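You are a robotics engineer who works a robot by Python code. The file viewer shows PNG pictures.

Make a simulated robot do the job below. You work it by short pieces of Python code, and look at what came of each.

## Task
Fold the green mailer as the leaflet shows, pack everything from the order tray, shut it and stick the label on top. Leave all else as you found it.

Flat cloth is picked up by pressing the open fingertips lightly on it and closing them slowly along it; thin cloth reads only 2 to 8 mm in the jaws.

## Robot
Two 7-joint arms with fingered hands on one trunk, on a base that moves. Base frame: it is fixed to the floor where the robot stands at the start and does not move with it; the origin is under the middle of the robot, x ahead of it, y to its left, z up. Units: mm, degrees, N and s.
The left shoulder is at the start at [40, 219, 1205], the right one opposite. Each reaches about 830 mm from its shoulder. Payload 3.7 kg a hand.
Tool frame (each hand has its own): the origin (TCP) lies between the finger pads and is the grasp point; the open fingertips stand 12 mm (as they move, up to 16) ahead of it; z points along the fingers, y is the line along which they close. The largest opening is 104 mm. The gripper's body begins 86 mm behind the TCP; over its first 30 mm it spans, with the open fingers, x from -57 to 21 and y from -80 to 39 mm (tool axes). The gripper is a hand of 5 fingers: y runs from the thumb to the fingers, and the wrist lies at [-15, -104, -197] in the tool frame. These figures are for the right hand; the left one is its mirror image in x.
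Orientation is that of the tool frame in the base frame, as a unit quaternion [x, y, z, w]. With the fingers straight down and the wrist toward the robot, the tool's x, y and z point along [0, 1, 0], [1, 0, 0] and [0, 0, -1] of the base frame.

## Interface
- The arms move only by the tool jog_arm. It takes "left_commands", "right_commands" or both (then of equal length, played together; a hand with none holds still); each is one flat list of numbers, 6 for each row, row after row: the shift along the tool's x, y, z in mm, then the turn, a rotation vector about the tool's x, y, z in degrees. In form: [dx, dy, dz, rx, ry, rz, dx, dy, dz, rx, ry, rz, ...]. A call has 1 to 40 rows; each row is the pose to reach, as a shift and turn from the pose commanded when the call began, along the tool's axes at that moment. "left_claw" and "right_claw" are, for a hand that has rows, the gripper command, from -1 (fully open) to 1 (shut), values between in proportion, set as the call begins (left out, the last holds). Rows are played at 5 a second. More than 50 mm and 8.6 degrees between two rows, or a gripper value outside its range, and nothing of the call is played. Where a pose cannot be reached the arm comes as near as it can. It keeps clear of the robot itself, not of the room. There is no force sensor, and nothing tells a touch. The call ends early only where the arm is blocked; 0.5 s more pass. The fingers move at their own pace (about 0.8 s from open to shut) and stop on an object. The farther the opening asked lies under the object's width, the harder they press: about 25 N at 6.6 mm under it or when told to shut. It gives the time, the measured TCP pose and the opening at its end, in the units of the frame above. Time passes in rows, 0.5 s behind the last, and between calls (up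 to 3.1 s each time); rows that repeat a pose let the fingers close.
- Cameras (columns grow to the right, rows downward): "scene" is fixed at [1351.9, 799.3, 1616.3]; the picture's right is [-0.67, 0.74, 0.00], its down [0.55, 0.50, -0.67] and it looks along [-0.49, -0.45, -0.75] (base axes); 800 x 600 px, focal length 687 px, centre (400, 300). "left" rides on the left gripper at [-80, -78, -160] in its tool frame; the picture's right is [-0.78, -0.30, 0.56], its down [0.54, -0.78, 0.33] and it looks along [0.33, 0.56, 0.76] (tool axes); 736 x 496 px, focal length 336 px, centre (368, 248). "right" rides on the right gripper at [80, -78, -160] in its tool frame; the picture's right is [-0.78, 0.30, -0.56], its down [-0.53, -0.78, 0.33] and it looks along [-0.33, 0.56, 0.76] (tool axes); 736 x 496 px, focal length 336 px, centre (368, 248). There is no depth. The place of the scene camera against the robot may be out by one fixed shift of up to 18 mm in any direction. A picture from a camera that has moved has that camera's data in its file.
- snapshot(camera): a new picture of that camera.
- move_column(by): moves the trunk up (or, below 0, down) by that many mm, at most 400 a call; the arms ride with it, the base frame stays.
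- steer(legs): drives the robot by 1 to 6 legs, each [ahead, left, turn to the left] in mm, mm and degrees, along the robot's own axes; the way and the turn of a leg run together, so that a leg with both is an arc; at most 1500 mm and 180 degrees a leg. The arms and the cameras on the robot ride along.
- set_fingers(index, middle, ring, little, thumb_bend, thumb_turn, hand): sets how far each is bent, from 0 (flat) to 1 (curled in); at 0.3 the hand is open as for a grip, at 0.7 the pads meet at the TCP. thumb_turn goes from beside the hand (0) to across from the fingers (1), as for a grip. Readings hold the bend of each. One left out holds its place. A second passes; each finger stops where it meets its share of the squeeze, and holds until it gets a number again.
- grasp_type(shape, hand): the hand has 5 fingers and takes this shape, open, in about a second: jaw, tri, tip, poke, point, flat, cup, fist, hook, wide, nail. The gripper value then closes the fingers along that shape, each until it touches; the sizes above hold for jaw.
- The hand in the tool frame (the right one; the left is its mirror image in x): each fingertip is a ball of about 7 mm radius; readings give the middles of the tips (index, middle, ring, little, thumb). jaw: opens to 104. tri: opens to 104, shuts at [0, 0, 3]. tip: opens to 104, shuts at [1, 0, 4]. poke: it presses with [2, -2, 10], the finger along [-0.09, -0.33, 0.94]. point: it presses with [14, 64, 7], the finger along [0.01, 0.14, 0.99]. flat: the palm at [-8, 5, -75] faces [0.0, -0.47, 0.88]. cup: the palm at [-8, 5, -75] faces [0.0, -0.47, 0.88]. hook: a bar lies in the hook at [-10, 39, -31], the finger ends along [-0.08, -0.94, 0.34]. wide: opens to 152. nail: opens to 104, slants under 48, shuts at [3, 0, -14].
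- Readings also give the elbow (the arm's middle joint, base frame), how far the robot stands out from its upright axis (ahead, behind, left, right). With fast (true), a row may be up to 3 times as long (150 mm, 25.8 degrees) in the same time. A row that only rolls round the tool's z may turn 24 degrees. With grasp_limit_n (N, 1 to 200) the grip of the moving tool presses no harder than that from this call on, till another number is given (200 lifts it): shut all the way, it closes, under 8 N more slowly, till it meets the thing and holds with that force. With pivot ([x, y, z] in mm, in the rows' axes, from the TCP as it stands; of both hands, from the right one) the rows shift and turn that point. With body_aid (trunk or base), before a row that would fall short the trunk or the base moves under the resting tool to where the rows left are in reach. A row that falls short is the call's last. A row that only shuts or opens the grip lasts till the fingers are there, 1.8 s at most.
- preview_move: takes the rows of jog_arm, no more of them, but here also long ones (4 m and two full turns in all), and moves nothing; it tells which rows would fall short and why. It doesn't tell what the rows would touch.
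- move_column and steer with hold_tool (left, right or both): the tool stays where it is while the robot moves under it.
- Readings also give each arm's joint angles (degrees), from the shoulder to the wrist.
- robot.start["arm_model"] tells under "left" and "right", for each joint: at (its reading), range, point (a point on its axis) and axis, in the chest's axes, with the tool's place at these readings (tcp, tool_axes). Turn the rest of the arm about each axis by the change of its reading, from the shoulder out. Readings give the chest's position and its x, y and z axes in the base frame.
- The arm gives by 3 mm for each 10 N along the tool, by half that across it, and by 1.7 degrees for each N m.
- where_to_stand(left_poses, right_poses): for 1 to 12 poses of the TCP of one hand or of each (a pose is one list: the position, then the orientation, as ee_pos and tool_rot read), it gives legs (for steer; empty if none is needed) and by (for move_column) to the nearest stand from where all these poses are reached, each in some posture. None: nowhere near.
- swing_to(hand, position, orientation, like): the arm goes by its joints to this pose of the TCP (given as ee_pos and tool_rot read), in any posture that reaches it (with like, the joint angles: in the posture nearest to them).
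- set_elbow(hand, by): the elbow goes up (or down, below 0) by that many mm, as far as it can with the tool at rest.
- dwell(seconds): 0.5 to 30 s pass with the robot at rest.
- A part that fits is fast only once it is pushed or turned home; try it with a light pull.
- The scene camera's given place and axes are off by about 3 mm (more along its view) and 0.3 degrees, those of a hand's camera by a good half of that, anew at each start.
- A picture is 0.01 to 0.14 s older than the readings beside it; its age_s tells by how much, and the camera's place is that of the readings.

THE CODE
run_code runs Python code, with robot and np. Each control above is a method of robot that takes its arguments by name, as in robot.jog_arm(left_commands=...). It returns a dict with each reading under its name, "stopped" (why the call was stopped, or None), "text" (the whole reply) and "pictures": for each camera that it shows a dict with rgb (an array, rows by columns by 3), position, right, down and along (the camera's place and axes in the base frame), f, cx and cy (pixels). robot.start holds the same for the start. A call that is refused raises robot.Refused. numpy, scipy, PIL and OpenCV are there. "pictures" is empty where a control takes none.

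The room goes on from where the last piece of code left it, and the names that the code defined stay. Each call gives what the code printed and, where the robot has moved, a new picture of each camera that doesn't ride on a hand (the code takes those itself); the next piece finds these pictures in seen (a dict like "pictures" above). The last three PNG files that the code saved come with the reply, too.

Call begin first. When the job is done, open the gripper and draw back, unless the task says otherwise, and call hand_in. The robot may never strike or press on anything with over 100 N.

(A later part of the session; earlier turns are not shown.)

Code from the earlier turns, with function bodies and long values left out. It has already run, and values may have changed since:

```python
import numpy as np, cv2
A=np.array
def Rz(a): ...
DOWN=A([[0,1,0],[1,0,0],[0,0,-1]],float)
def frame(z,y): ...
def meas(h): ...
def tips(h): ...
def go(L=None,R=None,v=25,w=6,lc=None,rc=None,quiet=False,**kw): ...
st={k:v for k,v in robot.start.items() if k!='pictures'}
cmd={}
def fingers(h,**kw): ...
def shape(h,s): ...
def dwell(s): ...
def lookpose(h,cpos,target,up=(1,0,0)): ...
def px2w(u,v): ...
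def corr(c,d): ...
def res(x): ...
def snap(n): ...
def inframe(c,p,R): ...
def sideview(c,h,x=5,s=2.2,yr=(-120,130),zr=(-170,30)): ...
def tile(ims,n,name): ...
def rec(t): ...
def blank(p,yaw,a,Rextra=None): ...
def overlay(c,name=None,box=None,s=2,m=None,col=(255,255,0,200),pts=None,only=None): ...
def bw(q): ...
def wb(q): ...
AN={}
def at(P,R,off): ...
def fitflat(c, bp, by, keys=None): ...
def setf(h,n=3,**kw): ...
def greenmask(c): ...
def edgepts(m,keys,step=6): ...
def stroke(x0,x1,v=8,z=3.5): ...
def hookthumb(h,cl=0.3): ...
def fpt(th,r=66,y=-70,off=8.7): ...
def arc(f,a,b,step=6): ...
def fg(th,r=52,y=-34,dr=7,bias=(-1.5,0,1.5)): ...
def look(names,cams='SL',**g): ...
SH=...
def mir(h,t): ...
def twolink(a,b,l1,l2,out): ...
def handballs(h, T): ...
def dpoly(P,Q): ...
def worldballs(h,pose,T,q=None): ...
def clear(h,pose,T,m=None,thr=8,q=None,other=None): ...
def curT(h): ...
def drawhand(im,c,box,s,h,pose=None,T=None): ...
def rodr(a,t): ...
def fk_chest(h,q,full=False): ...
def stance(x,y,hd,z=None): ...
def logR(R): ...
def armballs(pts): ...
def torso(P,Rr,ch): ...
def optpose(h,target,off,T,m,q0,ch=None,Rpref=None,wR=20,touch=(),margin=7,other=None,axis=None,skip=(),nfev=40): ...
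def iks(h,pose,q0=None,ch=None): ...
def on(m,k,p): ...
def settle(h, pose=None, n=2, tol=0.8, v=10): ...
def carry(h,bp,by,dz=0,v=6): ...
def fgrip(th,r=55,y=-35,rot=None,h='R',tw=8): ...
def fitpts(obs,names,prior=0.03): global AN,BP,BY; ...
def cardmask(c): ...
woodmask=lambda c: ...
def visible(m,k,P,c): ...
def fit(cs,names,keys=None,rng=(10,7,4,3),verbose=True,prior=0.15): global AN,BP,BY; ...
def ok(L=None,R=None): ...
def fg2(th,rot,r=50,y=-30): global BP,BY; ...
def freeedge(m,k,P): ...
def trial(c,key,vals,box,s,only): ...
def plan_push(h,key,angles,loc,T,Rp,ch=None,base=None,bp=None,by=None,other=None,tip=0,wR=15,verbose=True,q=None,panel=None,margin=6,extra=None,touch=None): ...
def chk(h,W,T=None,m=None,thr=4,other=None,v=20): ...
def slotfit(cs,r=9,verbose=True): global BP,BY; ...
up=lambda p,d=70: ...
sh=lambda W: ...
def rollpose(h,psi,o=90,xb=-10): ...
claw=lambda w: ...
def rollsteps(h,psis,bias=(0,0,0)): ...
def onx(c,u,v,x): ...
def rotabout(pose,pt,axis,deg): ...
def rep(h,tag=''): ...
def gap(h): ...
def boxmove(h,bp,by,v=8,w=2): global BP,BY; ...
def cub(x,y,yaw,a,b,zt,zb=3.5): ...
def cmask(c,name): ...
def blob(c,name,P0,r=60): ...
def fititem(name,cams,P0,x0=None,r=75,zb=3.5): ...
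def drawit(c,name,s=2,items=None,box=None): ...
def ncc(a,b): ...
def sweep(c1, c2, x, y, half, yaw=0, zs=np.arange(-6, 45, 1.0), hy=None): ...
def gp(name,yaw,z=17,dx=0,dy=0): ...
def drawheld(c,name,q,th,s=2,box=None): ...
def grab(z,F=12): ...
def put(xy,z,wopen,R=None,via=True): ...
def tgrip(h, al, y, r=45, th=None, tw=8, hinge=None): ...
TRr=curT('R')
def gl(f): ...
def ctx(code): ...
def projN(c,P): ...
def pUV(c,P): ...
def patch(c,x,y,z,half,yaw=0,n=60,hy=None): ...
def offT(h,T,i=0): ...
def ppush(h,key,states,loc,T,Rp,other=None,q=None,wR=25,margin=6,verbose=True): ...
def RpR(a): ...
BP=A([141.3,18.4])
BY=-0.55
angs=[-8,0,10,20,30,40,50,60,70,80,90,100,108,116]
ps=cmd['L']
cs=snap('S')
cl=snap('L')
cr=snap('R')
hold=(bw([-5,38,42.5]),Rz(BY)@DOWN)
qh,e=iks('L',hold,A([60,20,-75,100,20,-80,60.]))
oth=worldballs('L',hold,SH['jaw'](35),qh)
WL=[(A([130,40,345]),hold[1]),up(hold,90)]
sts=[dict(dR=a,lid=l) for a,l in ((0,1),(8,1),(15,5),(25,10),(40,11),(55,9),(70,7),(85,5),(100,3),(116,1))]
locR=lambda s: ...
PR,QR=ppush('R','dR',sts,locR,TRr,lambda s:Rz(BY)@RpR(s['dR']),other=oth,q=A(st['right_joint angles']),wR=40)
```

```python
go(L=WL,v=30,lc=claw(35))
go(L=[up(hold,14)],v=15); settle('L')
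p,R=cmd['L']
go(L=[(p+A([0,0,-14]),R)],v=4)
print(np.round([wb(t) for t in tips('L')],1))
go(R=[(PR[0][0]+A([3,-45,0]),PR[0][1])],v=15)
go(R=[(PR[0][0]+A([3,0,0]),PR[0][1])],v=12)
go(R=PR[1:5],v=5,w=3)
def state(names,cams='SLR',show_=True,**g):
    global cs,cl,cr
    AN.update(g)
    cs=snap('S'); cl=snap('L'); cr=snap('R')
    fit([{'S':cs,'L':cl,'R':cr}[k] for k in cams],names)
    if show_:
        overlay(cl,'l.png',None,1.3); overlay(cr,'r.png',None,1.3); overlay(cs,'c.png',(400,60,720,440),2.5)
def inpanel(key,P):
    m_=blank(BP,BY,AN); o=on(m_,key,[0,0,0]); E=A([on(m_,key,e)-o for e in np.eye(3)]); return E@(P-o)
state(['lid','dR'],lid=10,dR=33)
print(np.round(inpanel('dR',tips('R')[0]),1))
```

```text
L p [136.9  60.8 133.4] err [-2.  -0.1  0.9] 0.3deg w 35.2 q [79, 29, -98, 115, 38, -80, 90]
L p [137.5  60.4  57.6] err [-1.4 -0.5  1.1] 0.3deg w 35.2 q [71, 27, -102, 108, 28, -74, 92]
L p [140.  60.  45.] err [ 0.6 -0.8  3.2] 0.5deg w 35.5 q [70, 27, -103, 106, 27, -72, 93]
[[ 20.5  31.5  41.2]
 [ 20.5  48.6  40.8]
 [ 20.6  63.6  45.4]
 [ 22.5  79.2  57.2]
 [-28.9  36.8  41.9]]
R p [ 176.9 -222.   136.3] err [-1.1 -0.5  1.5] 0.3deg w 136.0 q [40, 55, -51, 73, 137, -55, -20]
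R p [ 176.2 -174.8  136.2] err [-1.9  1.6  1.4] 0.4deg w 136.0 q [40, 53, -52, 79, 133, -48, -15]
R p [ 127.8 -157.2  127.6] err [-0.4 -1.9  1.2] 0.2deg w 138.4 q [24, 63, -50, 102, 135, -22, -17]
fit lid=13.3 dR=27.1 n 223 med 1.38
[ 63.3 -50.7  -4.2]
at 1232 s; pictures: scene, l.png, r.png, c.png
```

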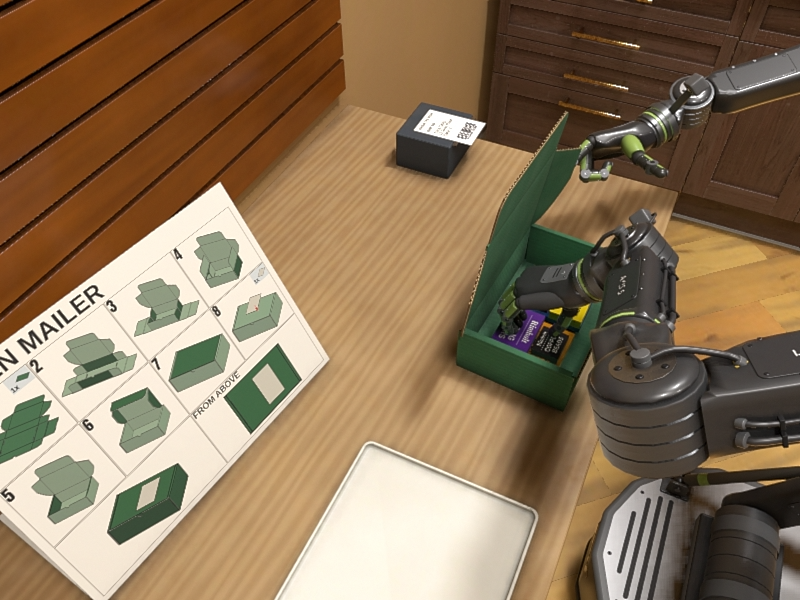

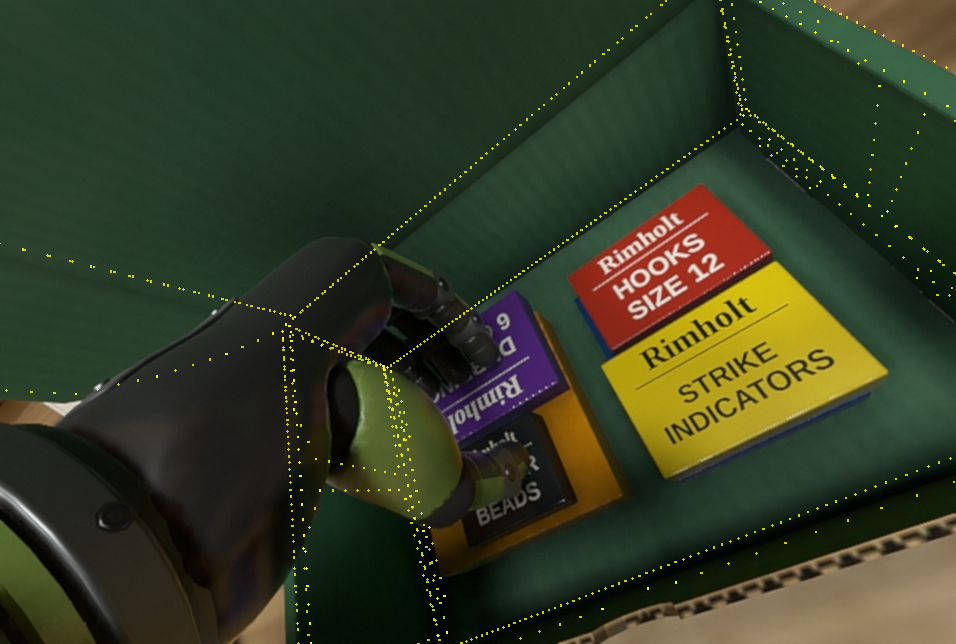

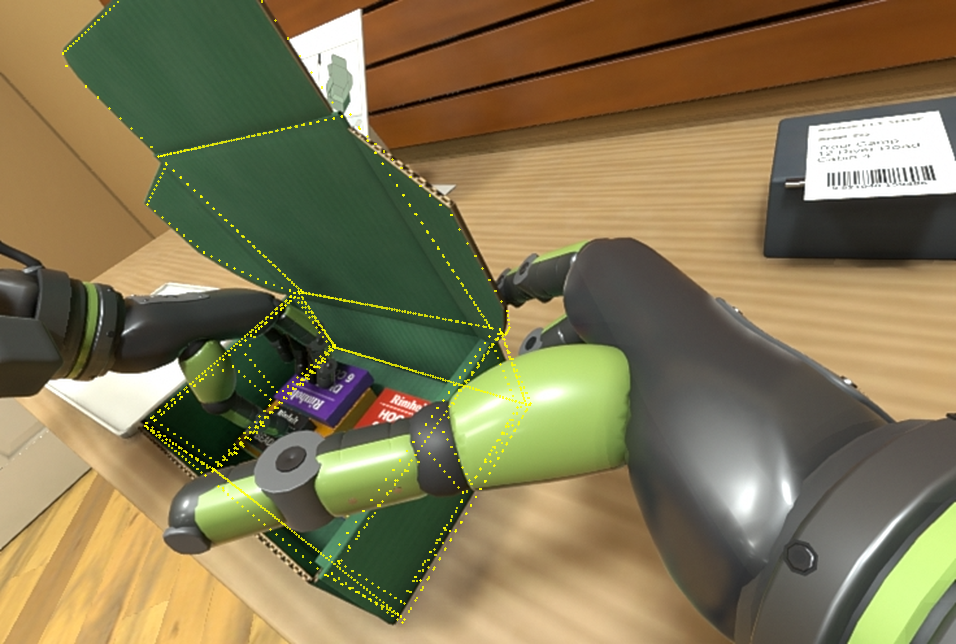

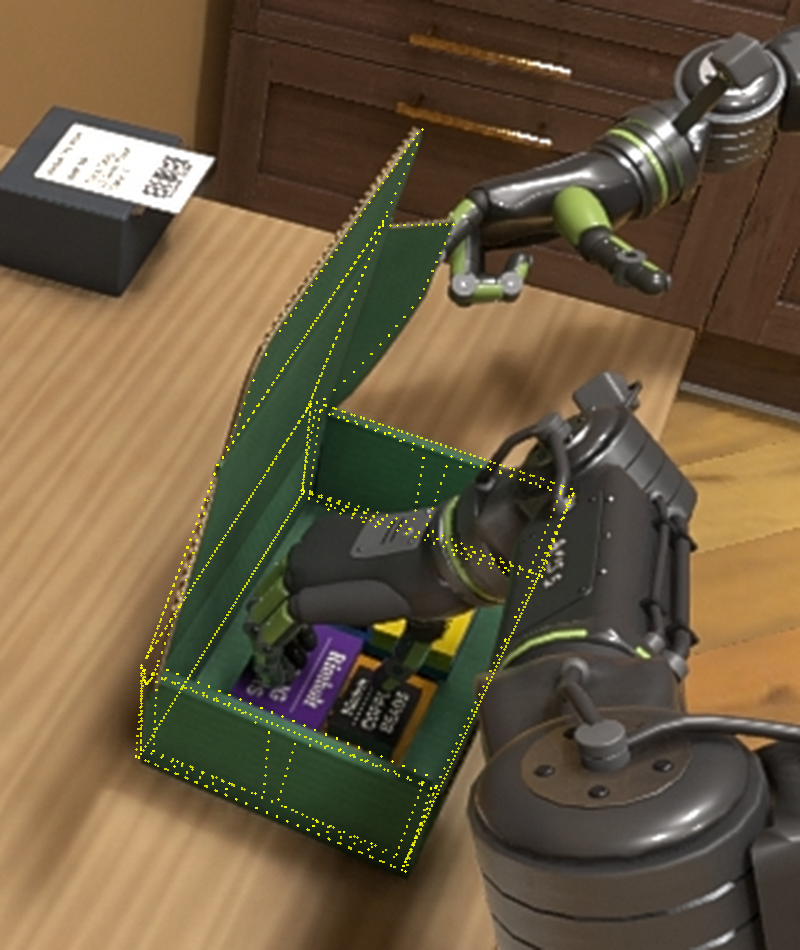

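```python
state(['x','y','yaw','b','lid','dR','t'],cams='SLR')
print(np.round(inpanel('dR',tips('R')[0]),1))
```

```text
fit x=138.0 y=23.6 yaw=-4.5 b=92.0 lid=5.0 dR=21.4 t=1.2 n 293 med 0.7
[ 60.6 -47.1  -8.4]
at 1232 s; pictures: l.png, r.png, c.png
```

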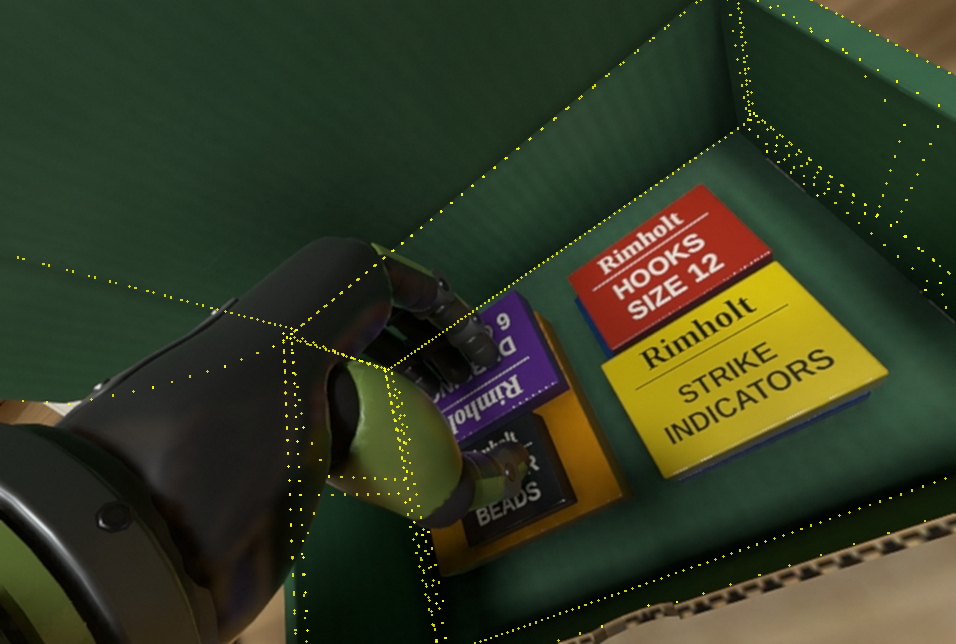

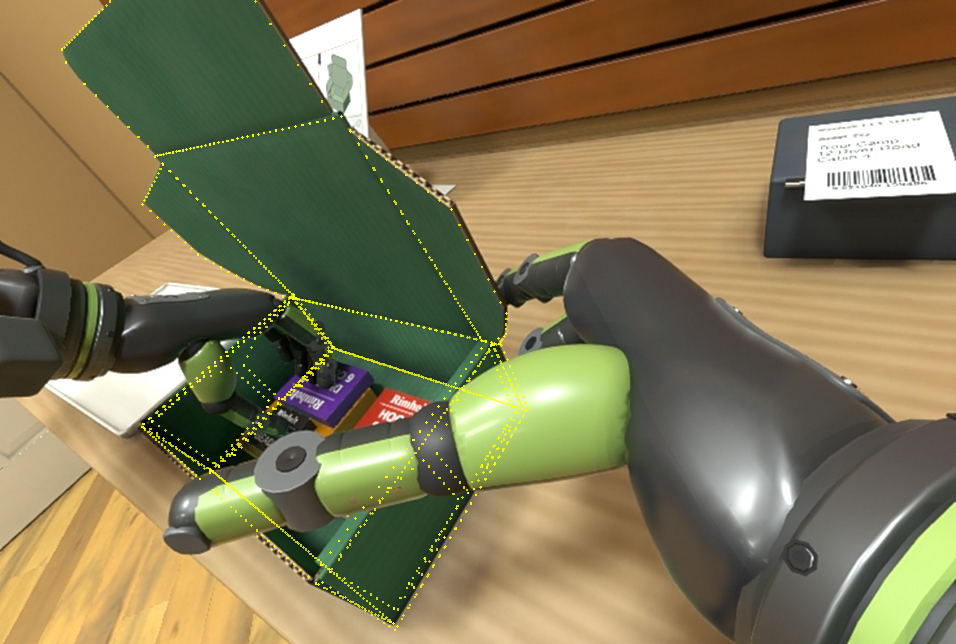

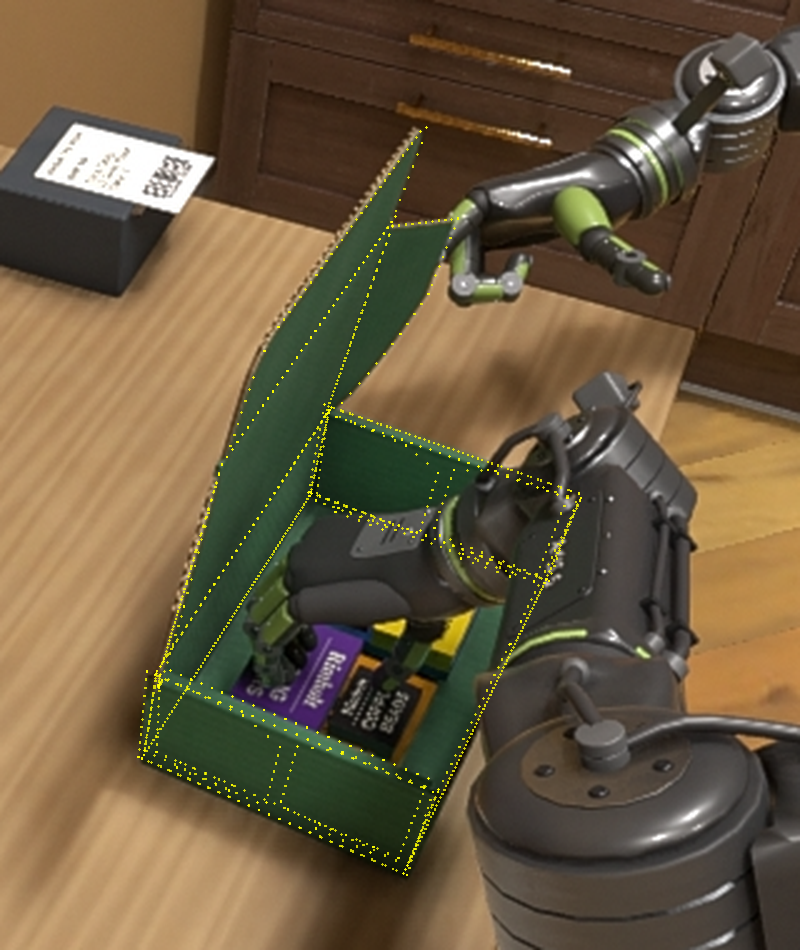

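```python
def stepto(h,key,T,new,Rn,dloc=(0,0,0),v=5):
    off=offT(h,T); loc=inpanel(key,tips(h)[0])
    a=dict(AN); a.update(new)
    D=on(blank(BP,BY,a),key,loc+A(dloc))-on(blank(BP,BY,AN),key,loc)
    p,R=cmd[h]; tip=p+R@off+D
    go(**{h:[at(tip,Rn,off)]},v=v,w=4,quiet=True)
    return loc
for i in range(4):
    a=AN['dR']+12
    loc=stepto('R','dR',TRr,{'dR':a},Rz(BY)@RpR(a+8),dloc=(0,-1,0))
    state(['x','y','yaw','b','lid','dR'],show_=(i==3),dR=a-2)
    print(np.round(inpanel('dR',tips('R')[0]),1))
    if AN['lid']>22: break
```

```text
fit x=135.5 y=24.8 yaw=-5.6 b=93.1 lid=4.9 dR=26.1 n 268 med 0.68
[ 61.5 -45.   -9.1]
fit x=134.3 y=26.1 yaw=-6.0 b=94.7 lid=4.2 dR=33.1 n 254 med 0.67
[ 59.7 -45.6 -11.4]
fit x=137.2 y=25.7 yaw=-6.6 b=93.1 lid=7.5 dR=42.6 n 272 med 0.59
[ 61.7 -46.7  -7.6]
fit x=137.4 y=26.2 yaw=-6.4 b=97.0 lid=2.8 dR=48.1 n 245 med 0.64
[ 60.9 -46.8  -4.5]
at 1236 s; pictures: scene, l.png, r.png, c.png
```

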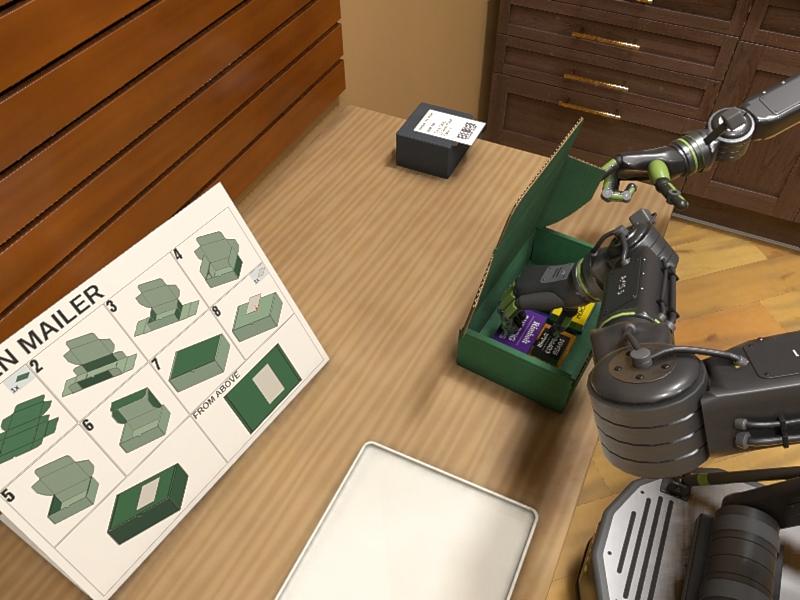

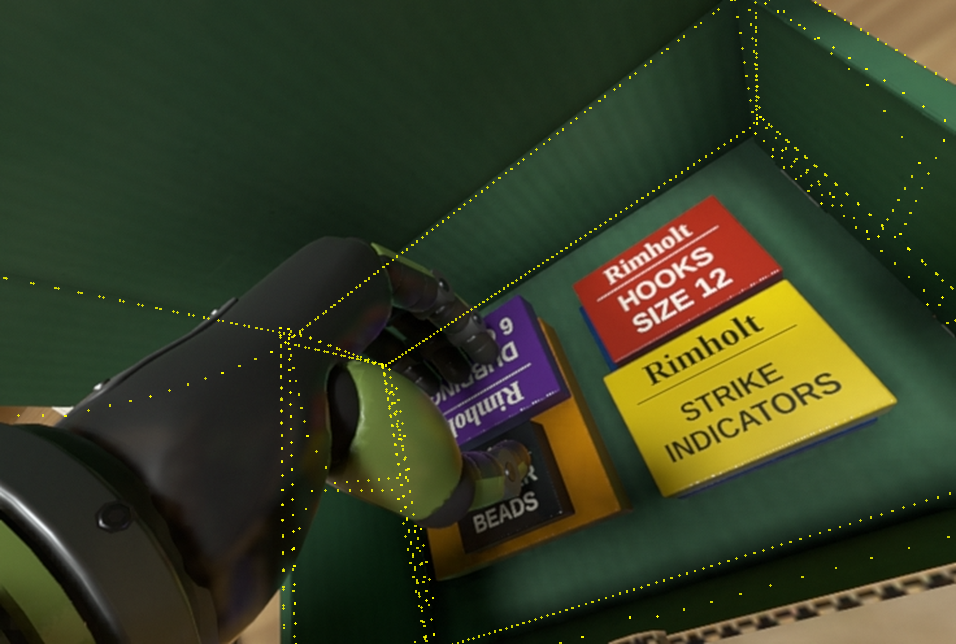

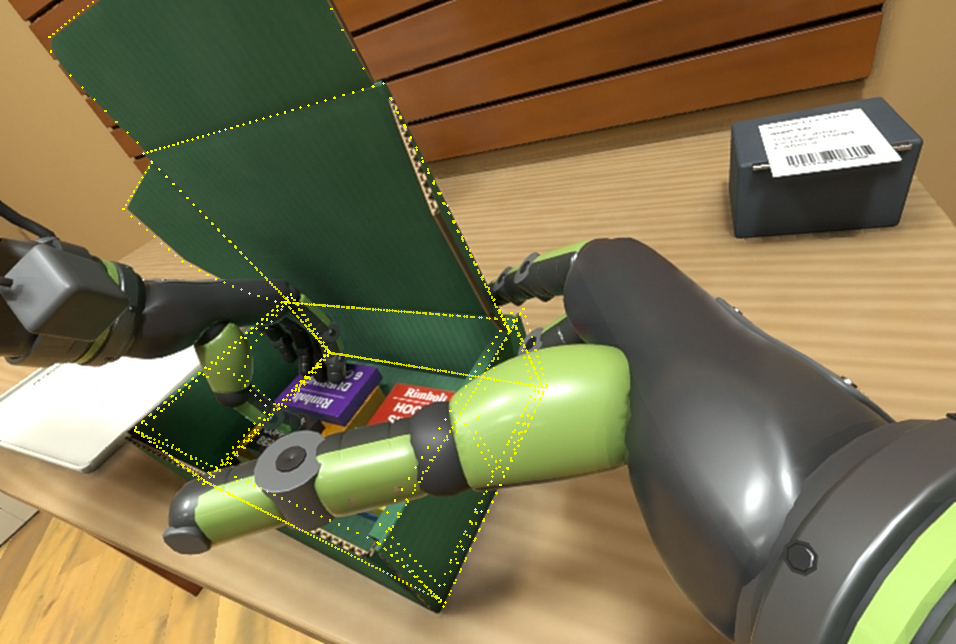

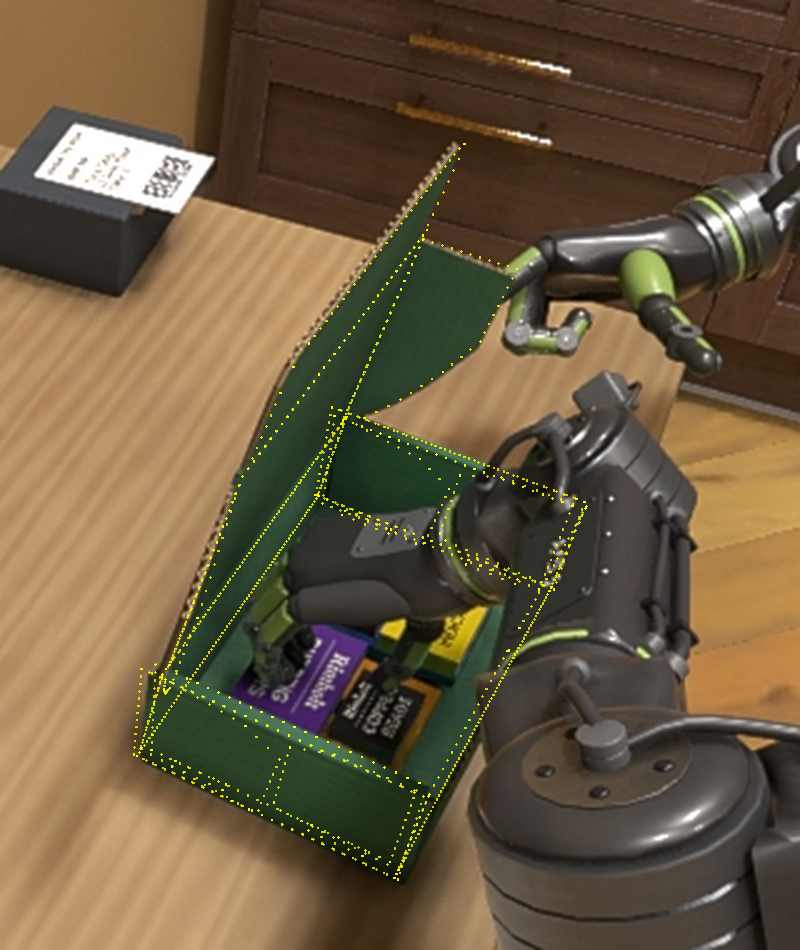

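```python
p,R=cmd['L']; go(L=[(p+A([0,0,-1.5]),R)],v=3)
for i in range(4):
    a=AN['dR']+12
    loc=stepto('R','dR',TRr,{'dR':a},Rz(BY)@RpR(a+8),dloc=(0,-1,0))
    state(['x','y','yaw','b','lid','dR'],show_=(i==3),dR=a)
    print(np.round(inpanel('dR',tips('R')[0]),1))
    if AN['lid']>22: break
```

```text
L p [139.9  59.6  45.1] err [ 0.6 -1.2  4.8] 0.7deg w 35.0 q [70, 27, -103, 106, 26, -72, 93]
fit x=137.7 y=26.5 yaw=-6.0 b=96.8 lid=2.9 dR=63.5 n 243 med 0.65
[ 61.6 -49.   -8. ]
fit x=131.0 y=27.3 yaw=-6.5 b=92.0 lid=7.8 dR=73.9 n 263 med 0.64
[ 60.9 -47.8  -8. ]
fit x=131.1 y=27.4 yaw=-6.6 b=91.3 lid=7.9 dR=86.5 n 266 med 0.53
[ 60.4 -52.3  -8.9]
fit x=131.7 y=27.4 yaw=-6.7 b=88.3 lid=8.4 dR=99.8 n 277 med 0.35
[ 55.8 -60.6 -10. ]
at 1241 s; pictures: scene, l.png, r.png, c.png
```

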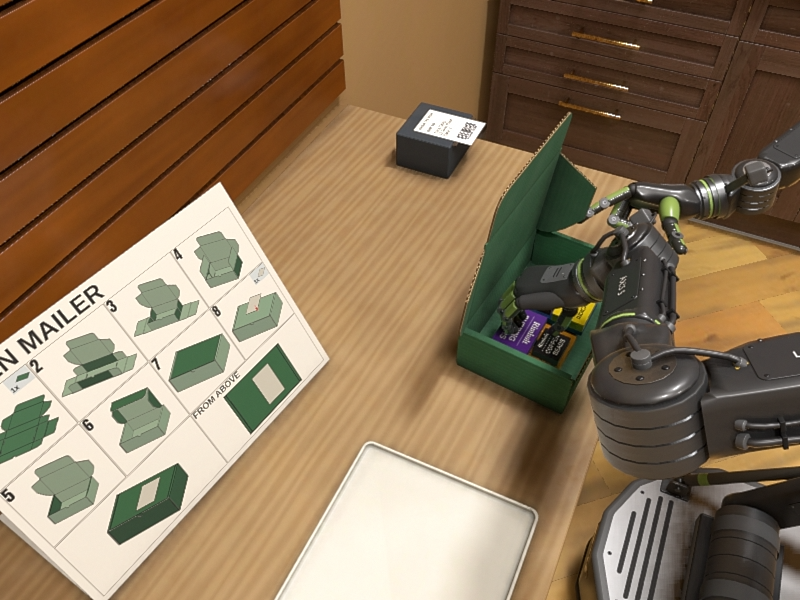

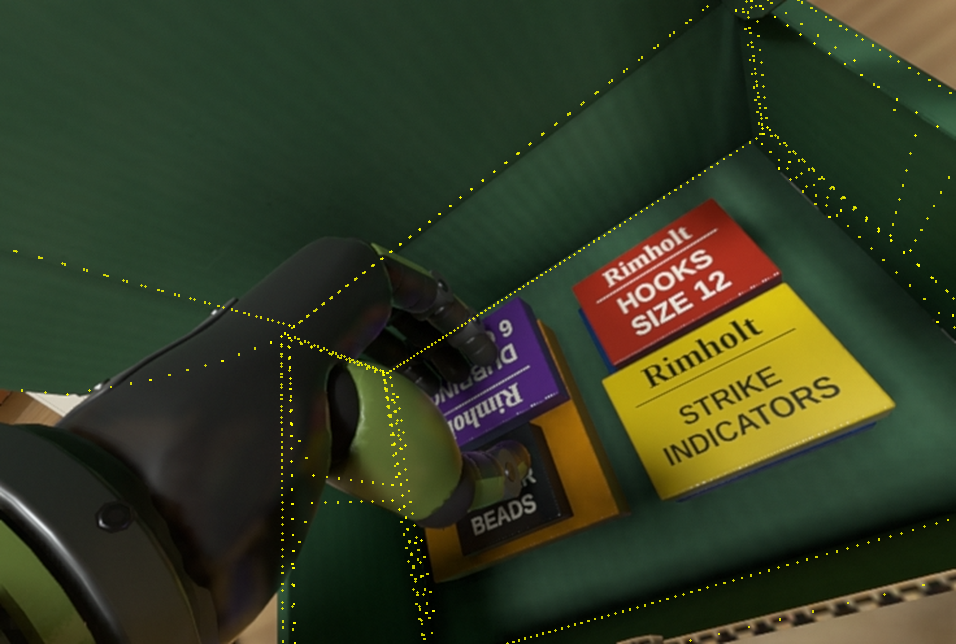

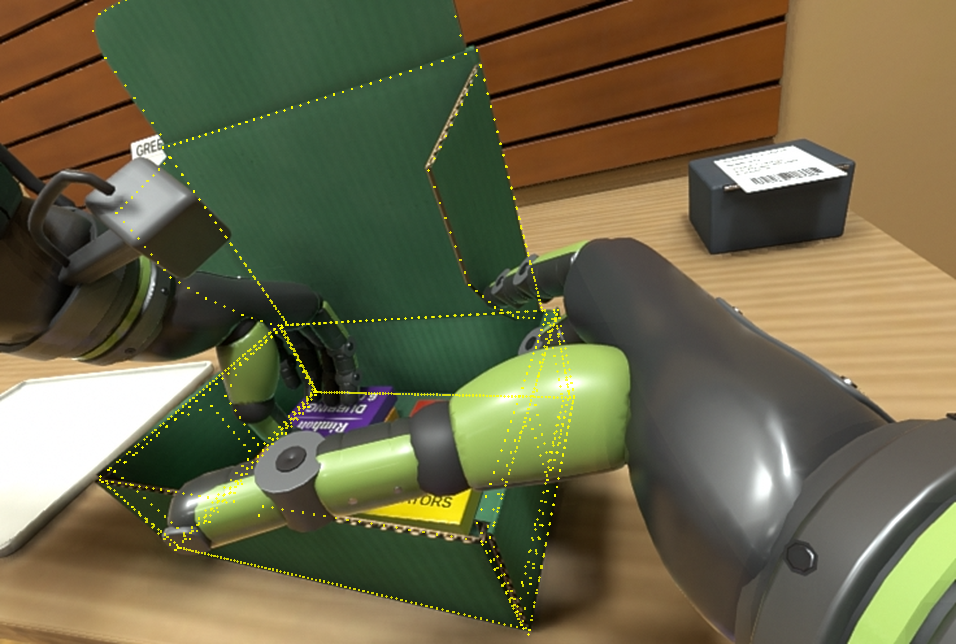

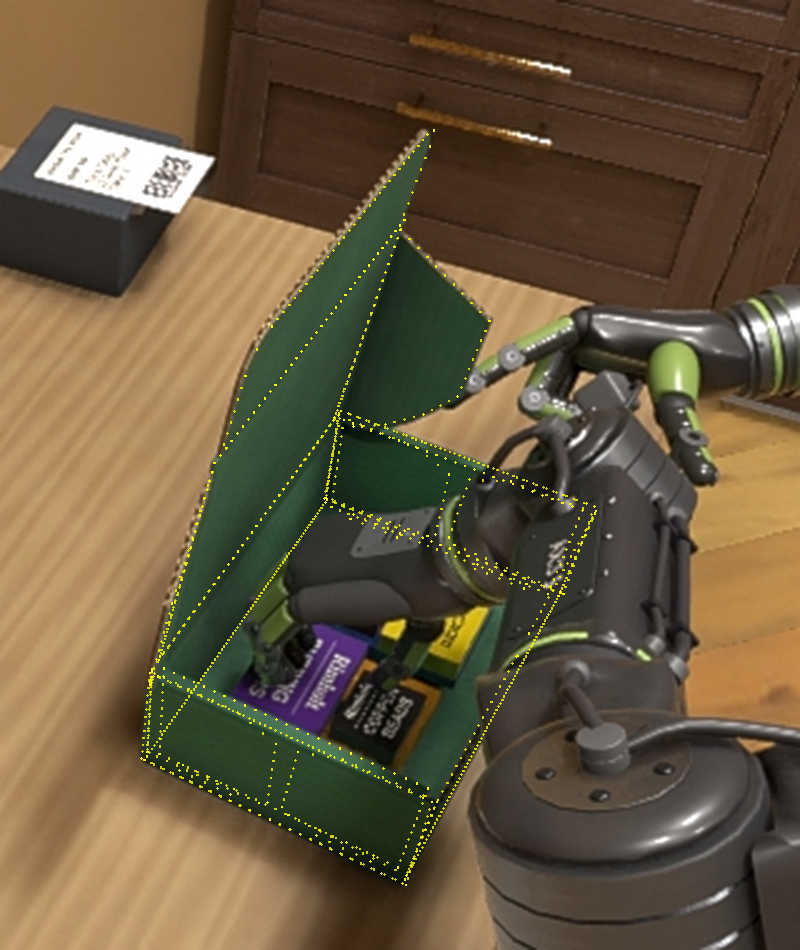

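```python
stepto('R','dR',TRr,{'dR':68},Rz(BY)@RpR(90),v=6)
state(['x','y','yaw','b','lid','dR'],show_=False,dR=80)
def placeat(h,key,T,loc,Rn,new=None,v=6):
    a=dict(AN); a.update(new or {})
    go(**{h:[at(on(blank(BP,BY,a),key,loc),Rn,offT(h,T))]},v=v,w=4,quiet=True)
placeat('R','dR',TRr,[70,-47,-16],Rz(BY)@RpR(85))
placeat('R','dR',TRr,[70,-47,-8],Rz(BY)@RpR(85))
for i in range(3):
    a=min(AN['dR']+13,116)
    loc=stepto('R','dR',TRr,{'dR':a,'lid':AN['lid']-1},Rz(BY)@RpR(a))
    state(['x','y','yaw','b','lid','dR'],show_=(i==2),dR=a)
    print(np.round(inpanel('dR',tips('R')[0]),1))
```

```text
fit x=131.7 y=27.5 yaw=-6.7 b=89.4 lid=3.7 dR=70.8? n 262 med 0.36
fit x=131.7 y=27.6 yaw=-6.8 b=89.3 lid=1.8 dR=81.6 n 278 med 0.44
[ 68.4 -49.2  -8. ]
fit x=130.9 y=28.4 yaw=-6.7 b=88.5 lid=2.6 dR=94.7 n 264 med 0.55
[ 69.9 -48.5 -10.2]
fit x=131.5 y=26.8 yaw=-6.7 b=88.4 lid=2.3 dR=109.0 n 257 med 0.44
[ 69.5 -49.2  -9.8]
at 1248 s; pictures: scene, l.png, r.png, c.png
```

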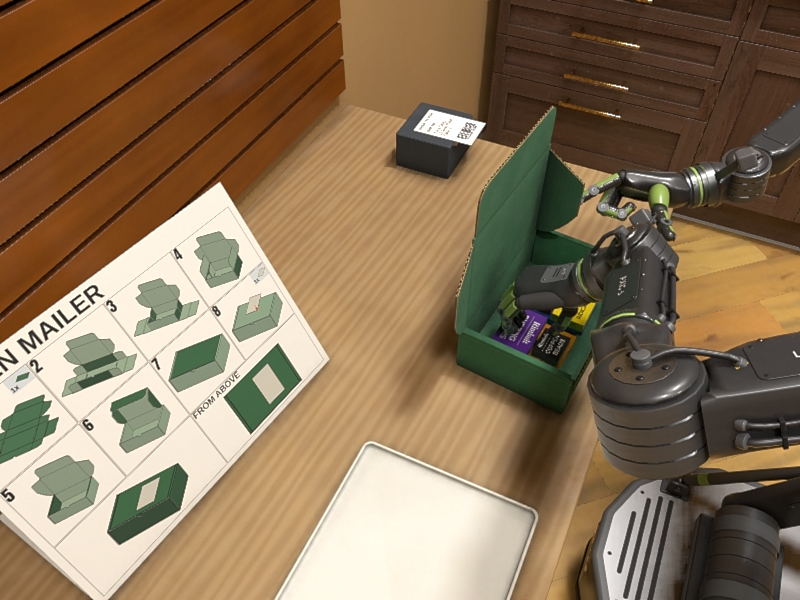

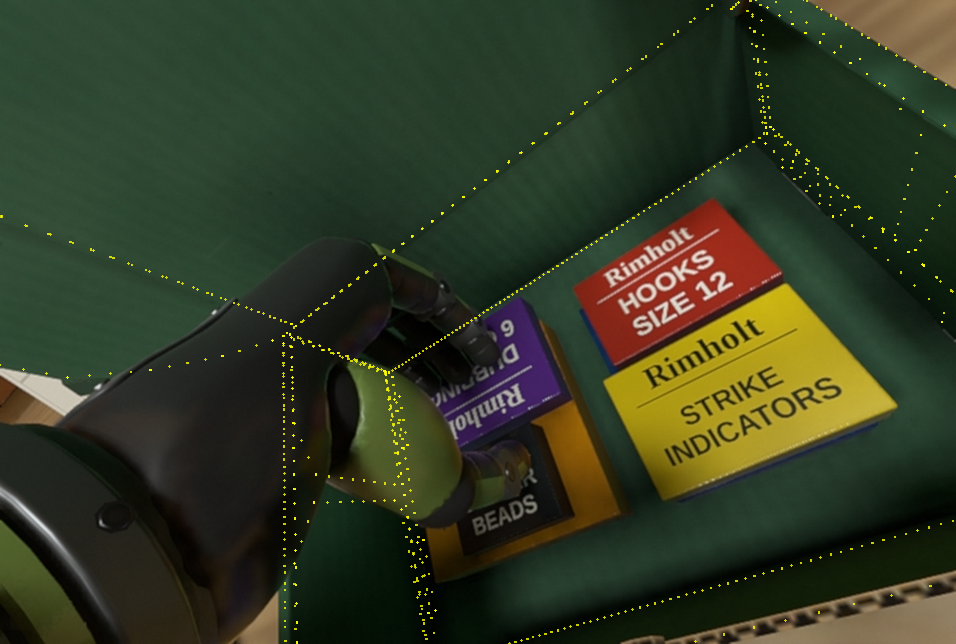

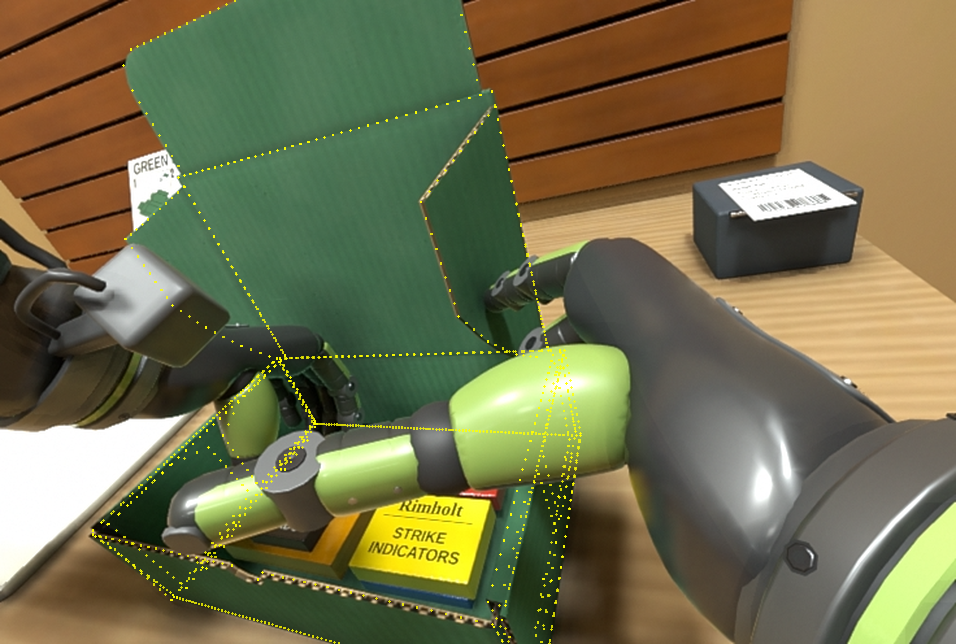

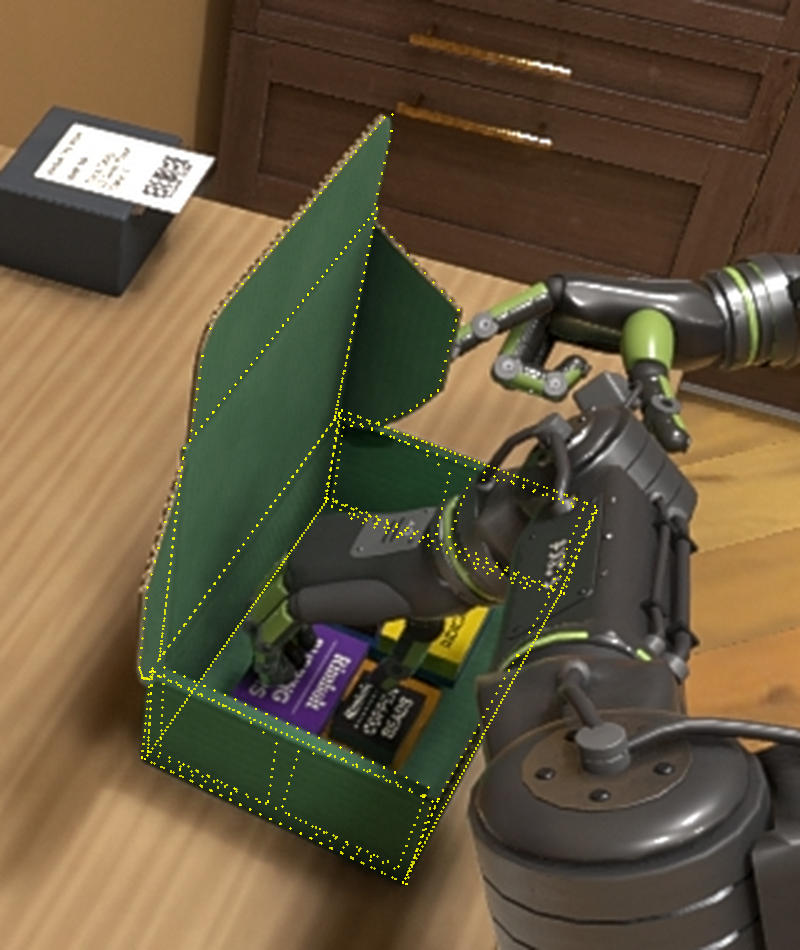

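```python
stepto('R','dR',TRr,{'dR':114.5},Rz(BY)@RpR(114))
state(['x','y','yaw','b','lid','dR'],show_=False,dR=114)
dwell(15)
pushedR=cmd['R']
stepto('R','dR',TRr,{'dR':95},Rz(BY)@RpR(105),v=6)
stepto('R','dR',TRr,{'dR':AN['dR']-22},Rz(BY)@RpR(100),v=6)
dwell(1)
state(['x','y','yaw','b','lid','dR'],dR=90)
print(np.round(inpanel('dR',tips('R')[0]),1))
```

```text
fit x=131.6 y=27.7 yaw=-6.8 b=88.7 lid=1.8 dR=114.7 n 244 med 0.45
fit x=131.0 y=27.7 yaw=-6.6 b=88.5 lid=1.9 dR=90.5 n 274 med 0.44
[ 72.  -45.5 -23.4]
at 1268 s; pictures: scene, l.png, r.png, c.png
```

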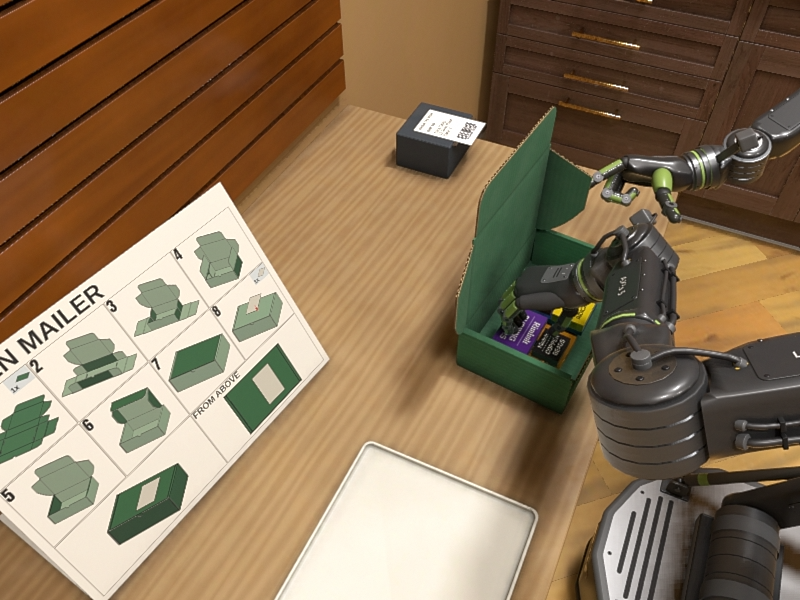

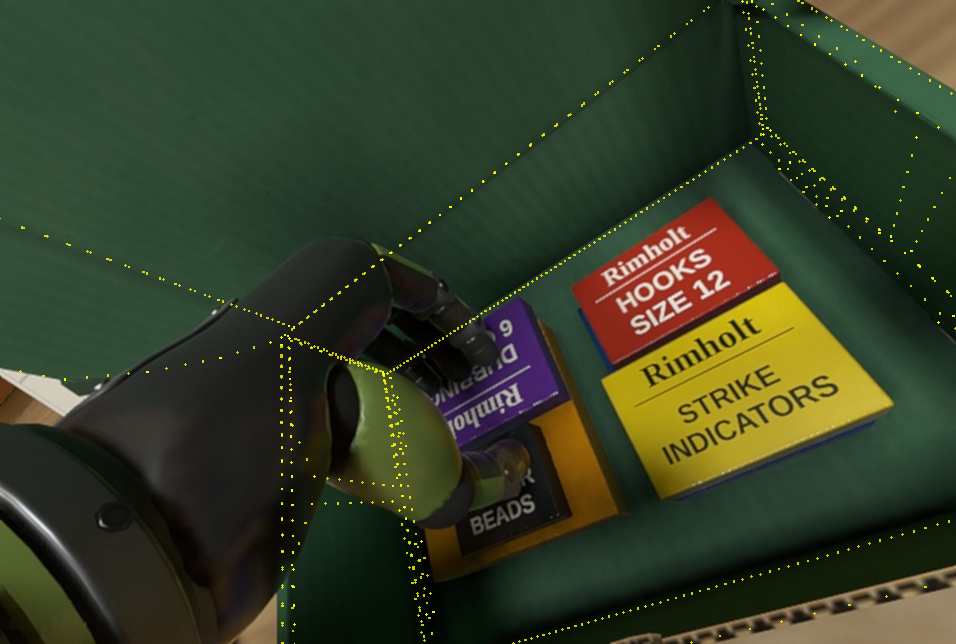

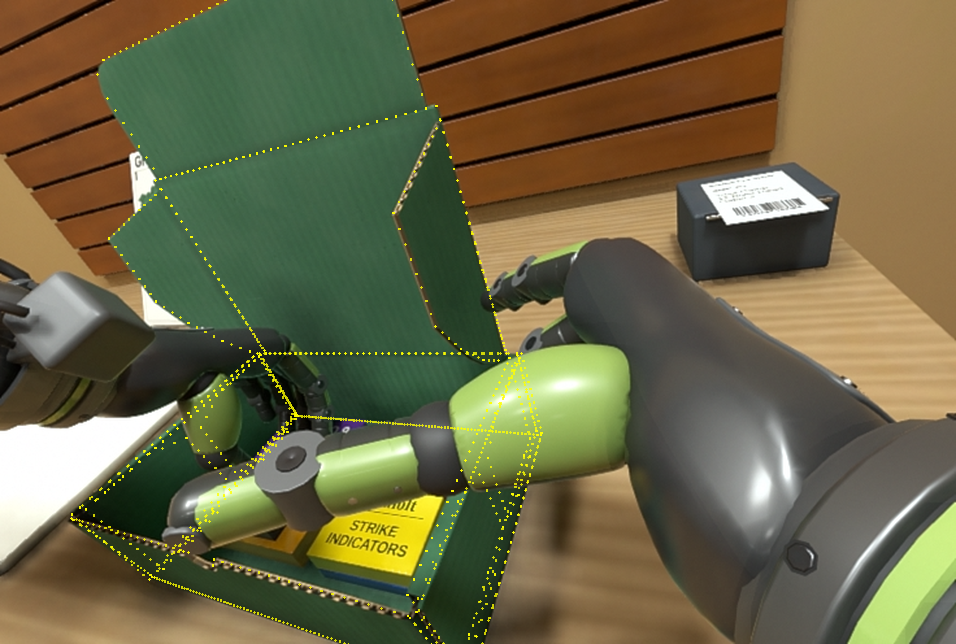

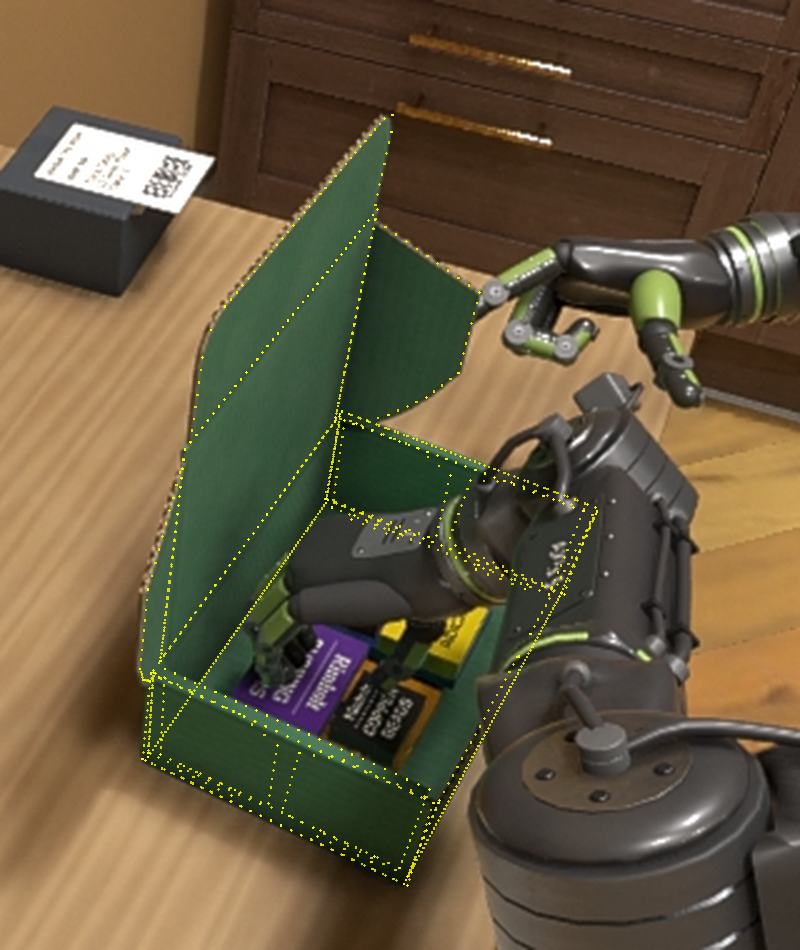

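```python
p,R=cmd['R']
go(R=[(p+A([-10,-70,30]),R)],v=20)
p,R=cmd['L']
go(L=[(p+A([0,0,20]),R)],v=8)
go(L=[(p+A([0,0,110]),R),(A([90,200,190]),Rz(-30)@DOWN),(A([110,320,200]),Rz(-60)@DOWN)],v=30,w=7)
setf('L',n=4,index=.3,middle=1,ring=1,little=1,thumb_bend=0,thumb_turn=.5)
TLl=curT('L'); print(np.round(TLl,1))
shape('R','jaw')
state(['x','y','yaw','b','lid','dR','dL','t'])
xb=Rz(BY)@A([1,0,0]); yb=Rz(BY)@A([0,1,0])
hold=(bw([-3,-40,36]),Rz(BY)@DOWN)
qh,e=iks('R',hold,A([45,25,-70,105,15,-80,60.])); print(np.round(qh),e)
oth=worldballs('R',hold,SH['jaw'](35),qh)
def RpL(a): return frame([-0.32+0.6*max(a,0)/115,-0.8,-0.5],[1,0,0.25])
sts=[dict(dL=a,lid=l,b=b) for a,l,b in ((5,2,88.5),(14,2,88.5),(22,5,92),(40,7,93),(70,7,92),(100,3,89),(116,1,88))]
PL,QL=ppush('L','dL',sts,[64,50,-8.5],TLl,lambda s:Rz(BY)@RpL(s['dL']),other=oth,q=A([35,50,-43,79,125,-52,-11.]),wR=40)
```

```text
R p [  87.9 -180.2  160.7] err [-1.8  0.3  1.5] 0.3deg w 135.6 q [6, 77, -46, 123, 111, 16, 4]
L p [137.9  60.   60.3] err [-1.4 -0.8  0. ] 0.3deg w 35.3 q [72, 27, -102, 108, 29, -74, 92]
L p [108.5 319.6 199.5] err [-1.5 -0.4 -0.5] 0.3deg w 35.3 q [88, 78, -94, 106, 111, -54, -40]
[[  6.1  59.5   2.1]
 [ -9.7  -7.7 -58. ]
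 [-24.9  -9.4 -63.7]
 [-36.6  -9.9 -66.3]
 [ 71.3 -74.7 -32.6]]
fit x=132.3 y=26.8 yaw=-6.1 b=93.0 lid=-4.5 dR=90.8 dL=12.4 t=3.4 n 505 med 0.79
[ 37.  18. -67. 103.   6. -91.  72.] 0.3
{'dL': 5, 'lid': 2, 'b': 88.5} [ 87 168 143] [ 40  43 -38  64 122 -69 -18] 0.7 [-0.38 -0.77 -0.51] dL/indM:0 dL/indT:0
{'dL': 14, 'lid': 2, 'b': 88.5} [ 79 168 143] [ 34  44 -33  70 119 -66 -16] 0.7 [-0.34 -0.79 -0.51] dL/indT:0 dL/indM:1
{'dL': 22, 'lid': 5, 'b': 92} [ 60 167 141] [ 27  46 -29  78 119 -61 -15] 0.7 [-0.3  -0.8  -0.52] dL/indT:0 dL/indM:2
{'dL': 40, 'lid': 7, 'b': 93} [ 41 161 137] [ 17  49 -25  88 118 -51 -14] 0.7 [-0.21 -0.83 -0.53] dL/indT:0 dL/indM:3
{'dL': 70, 'lid': 7, 'b': 92} [ 25 142 135] [  6  51 -23 101 114 -34 -12] 0.7 [-0.04 -0.85 -0.53] dL/indT:0 dL/indM:5
{'dL': 100, 'lid': 3, 'b': 89} [ 29 117 141] [  3  49 -27 108 100 -17  -2] 0.7 [ 0.12 -0.85 -0.52] dL/indT:0
{'dL': 116, 'lid': 1, 'b': 88} [ 36 103 144] [  2  45 -28 110  80 -12  13] 0.7 [ 0.2  -0.84 -0.51] dL/indT:0
at 1281 s; pictures: scene, l.png, r.png, c.png
```

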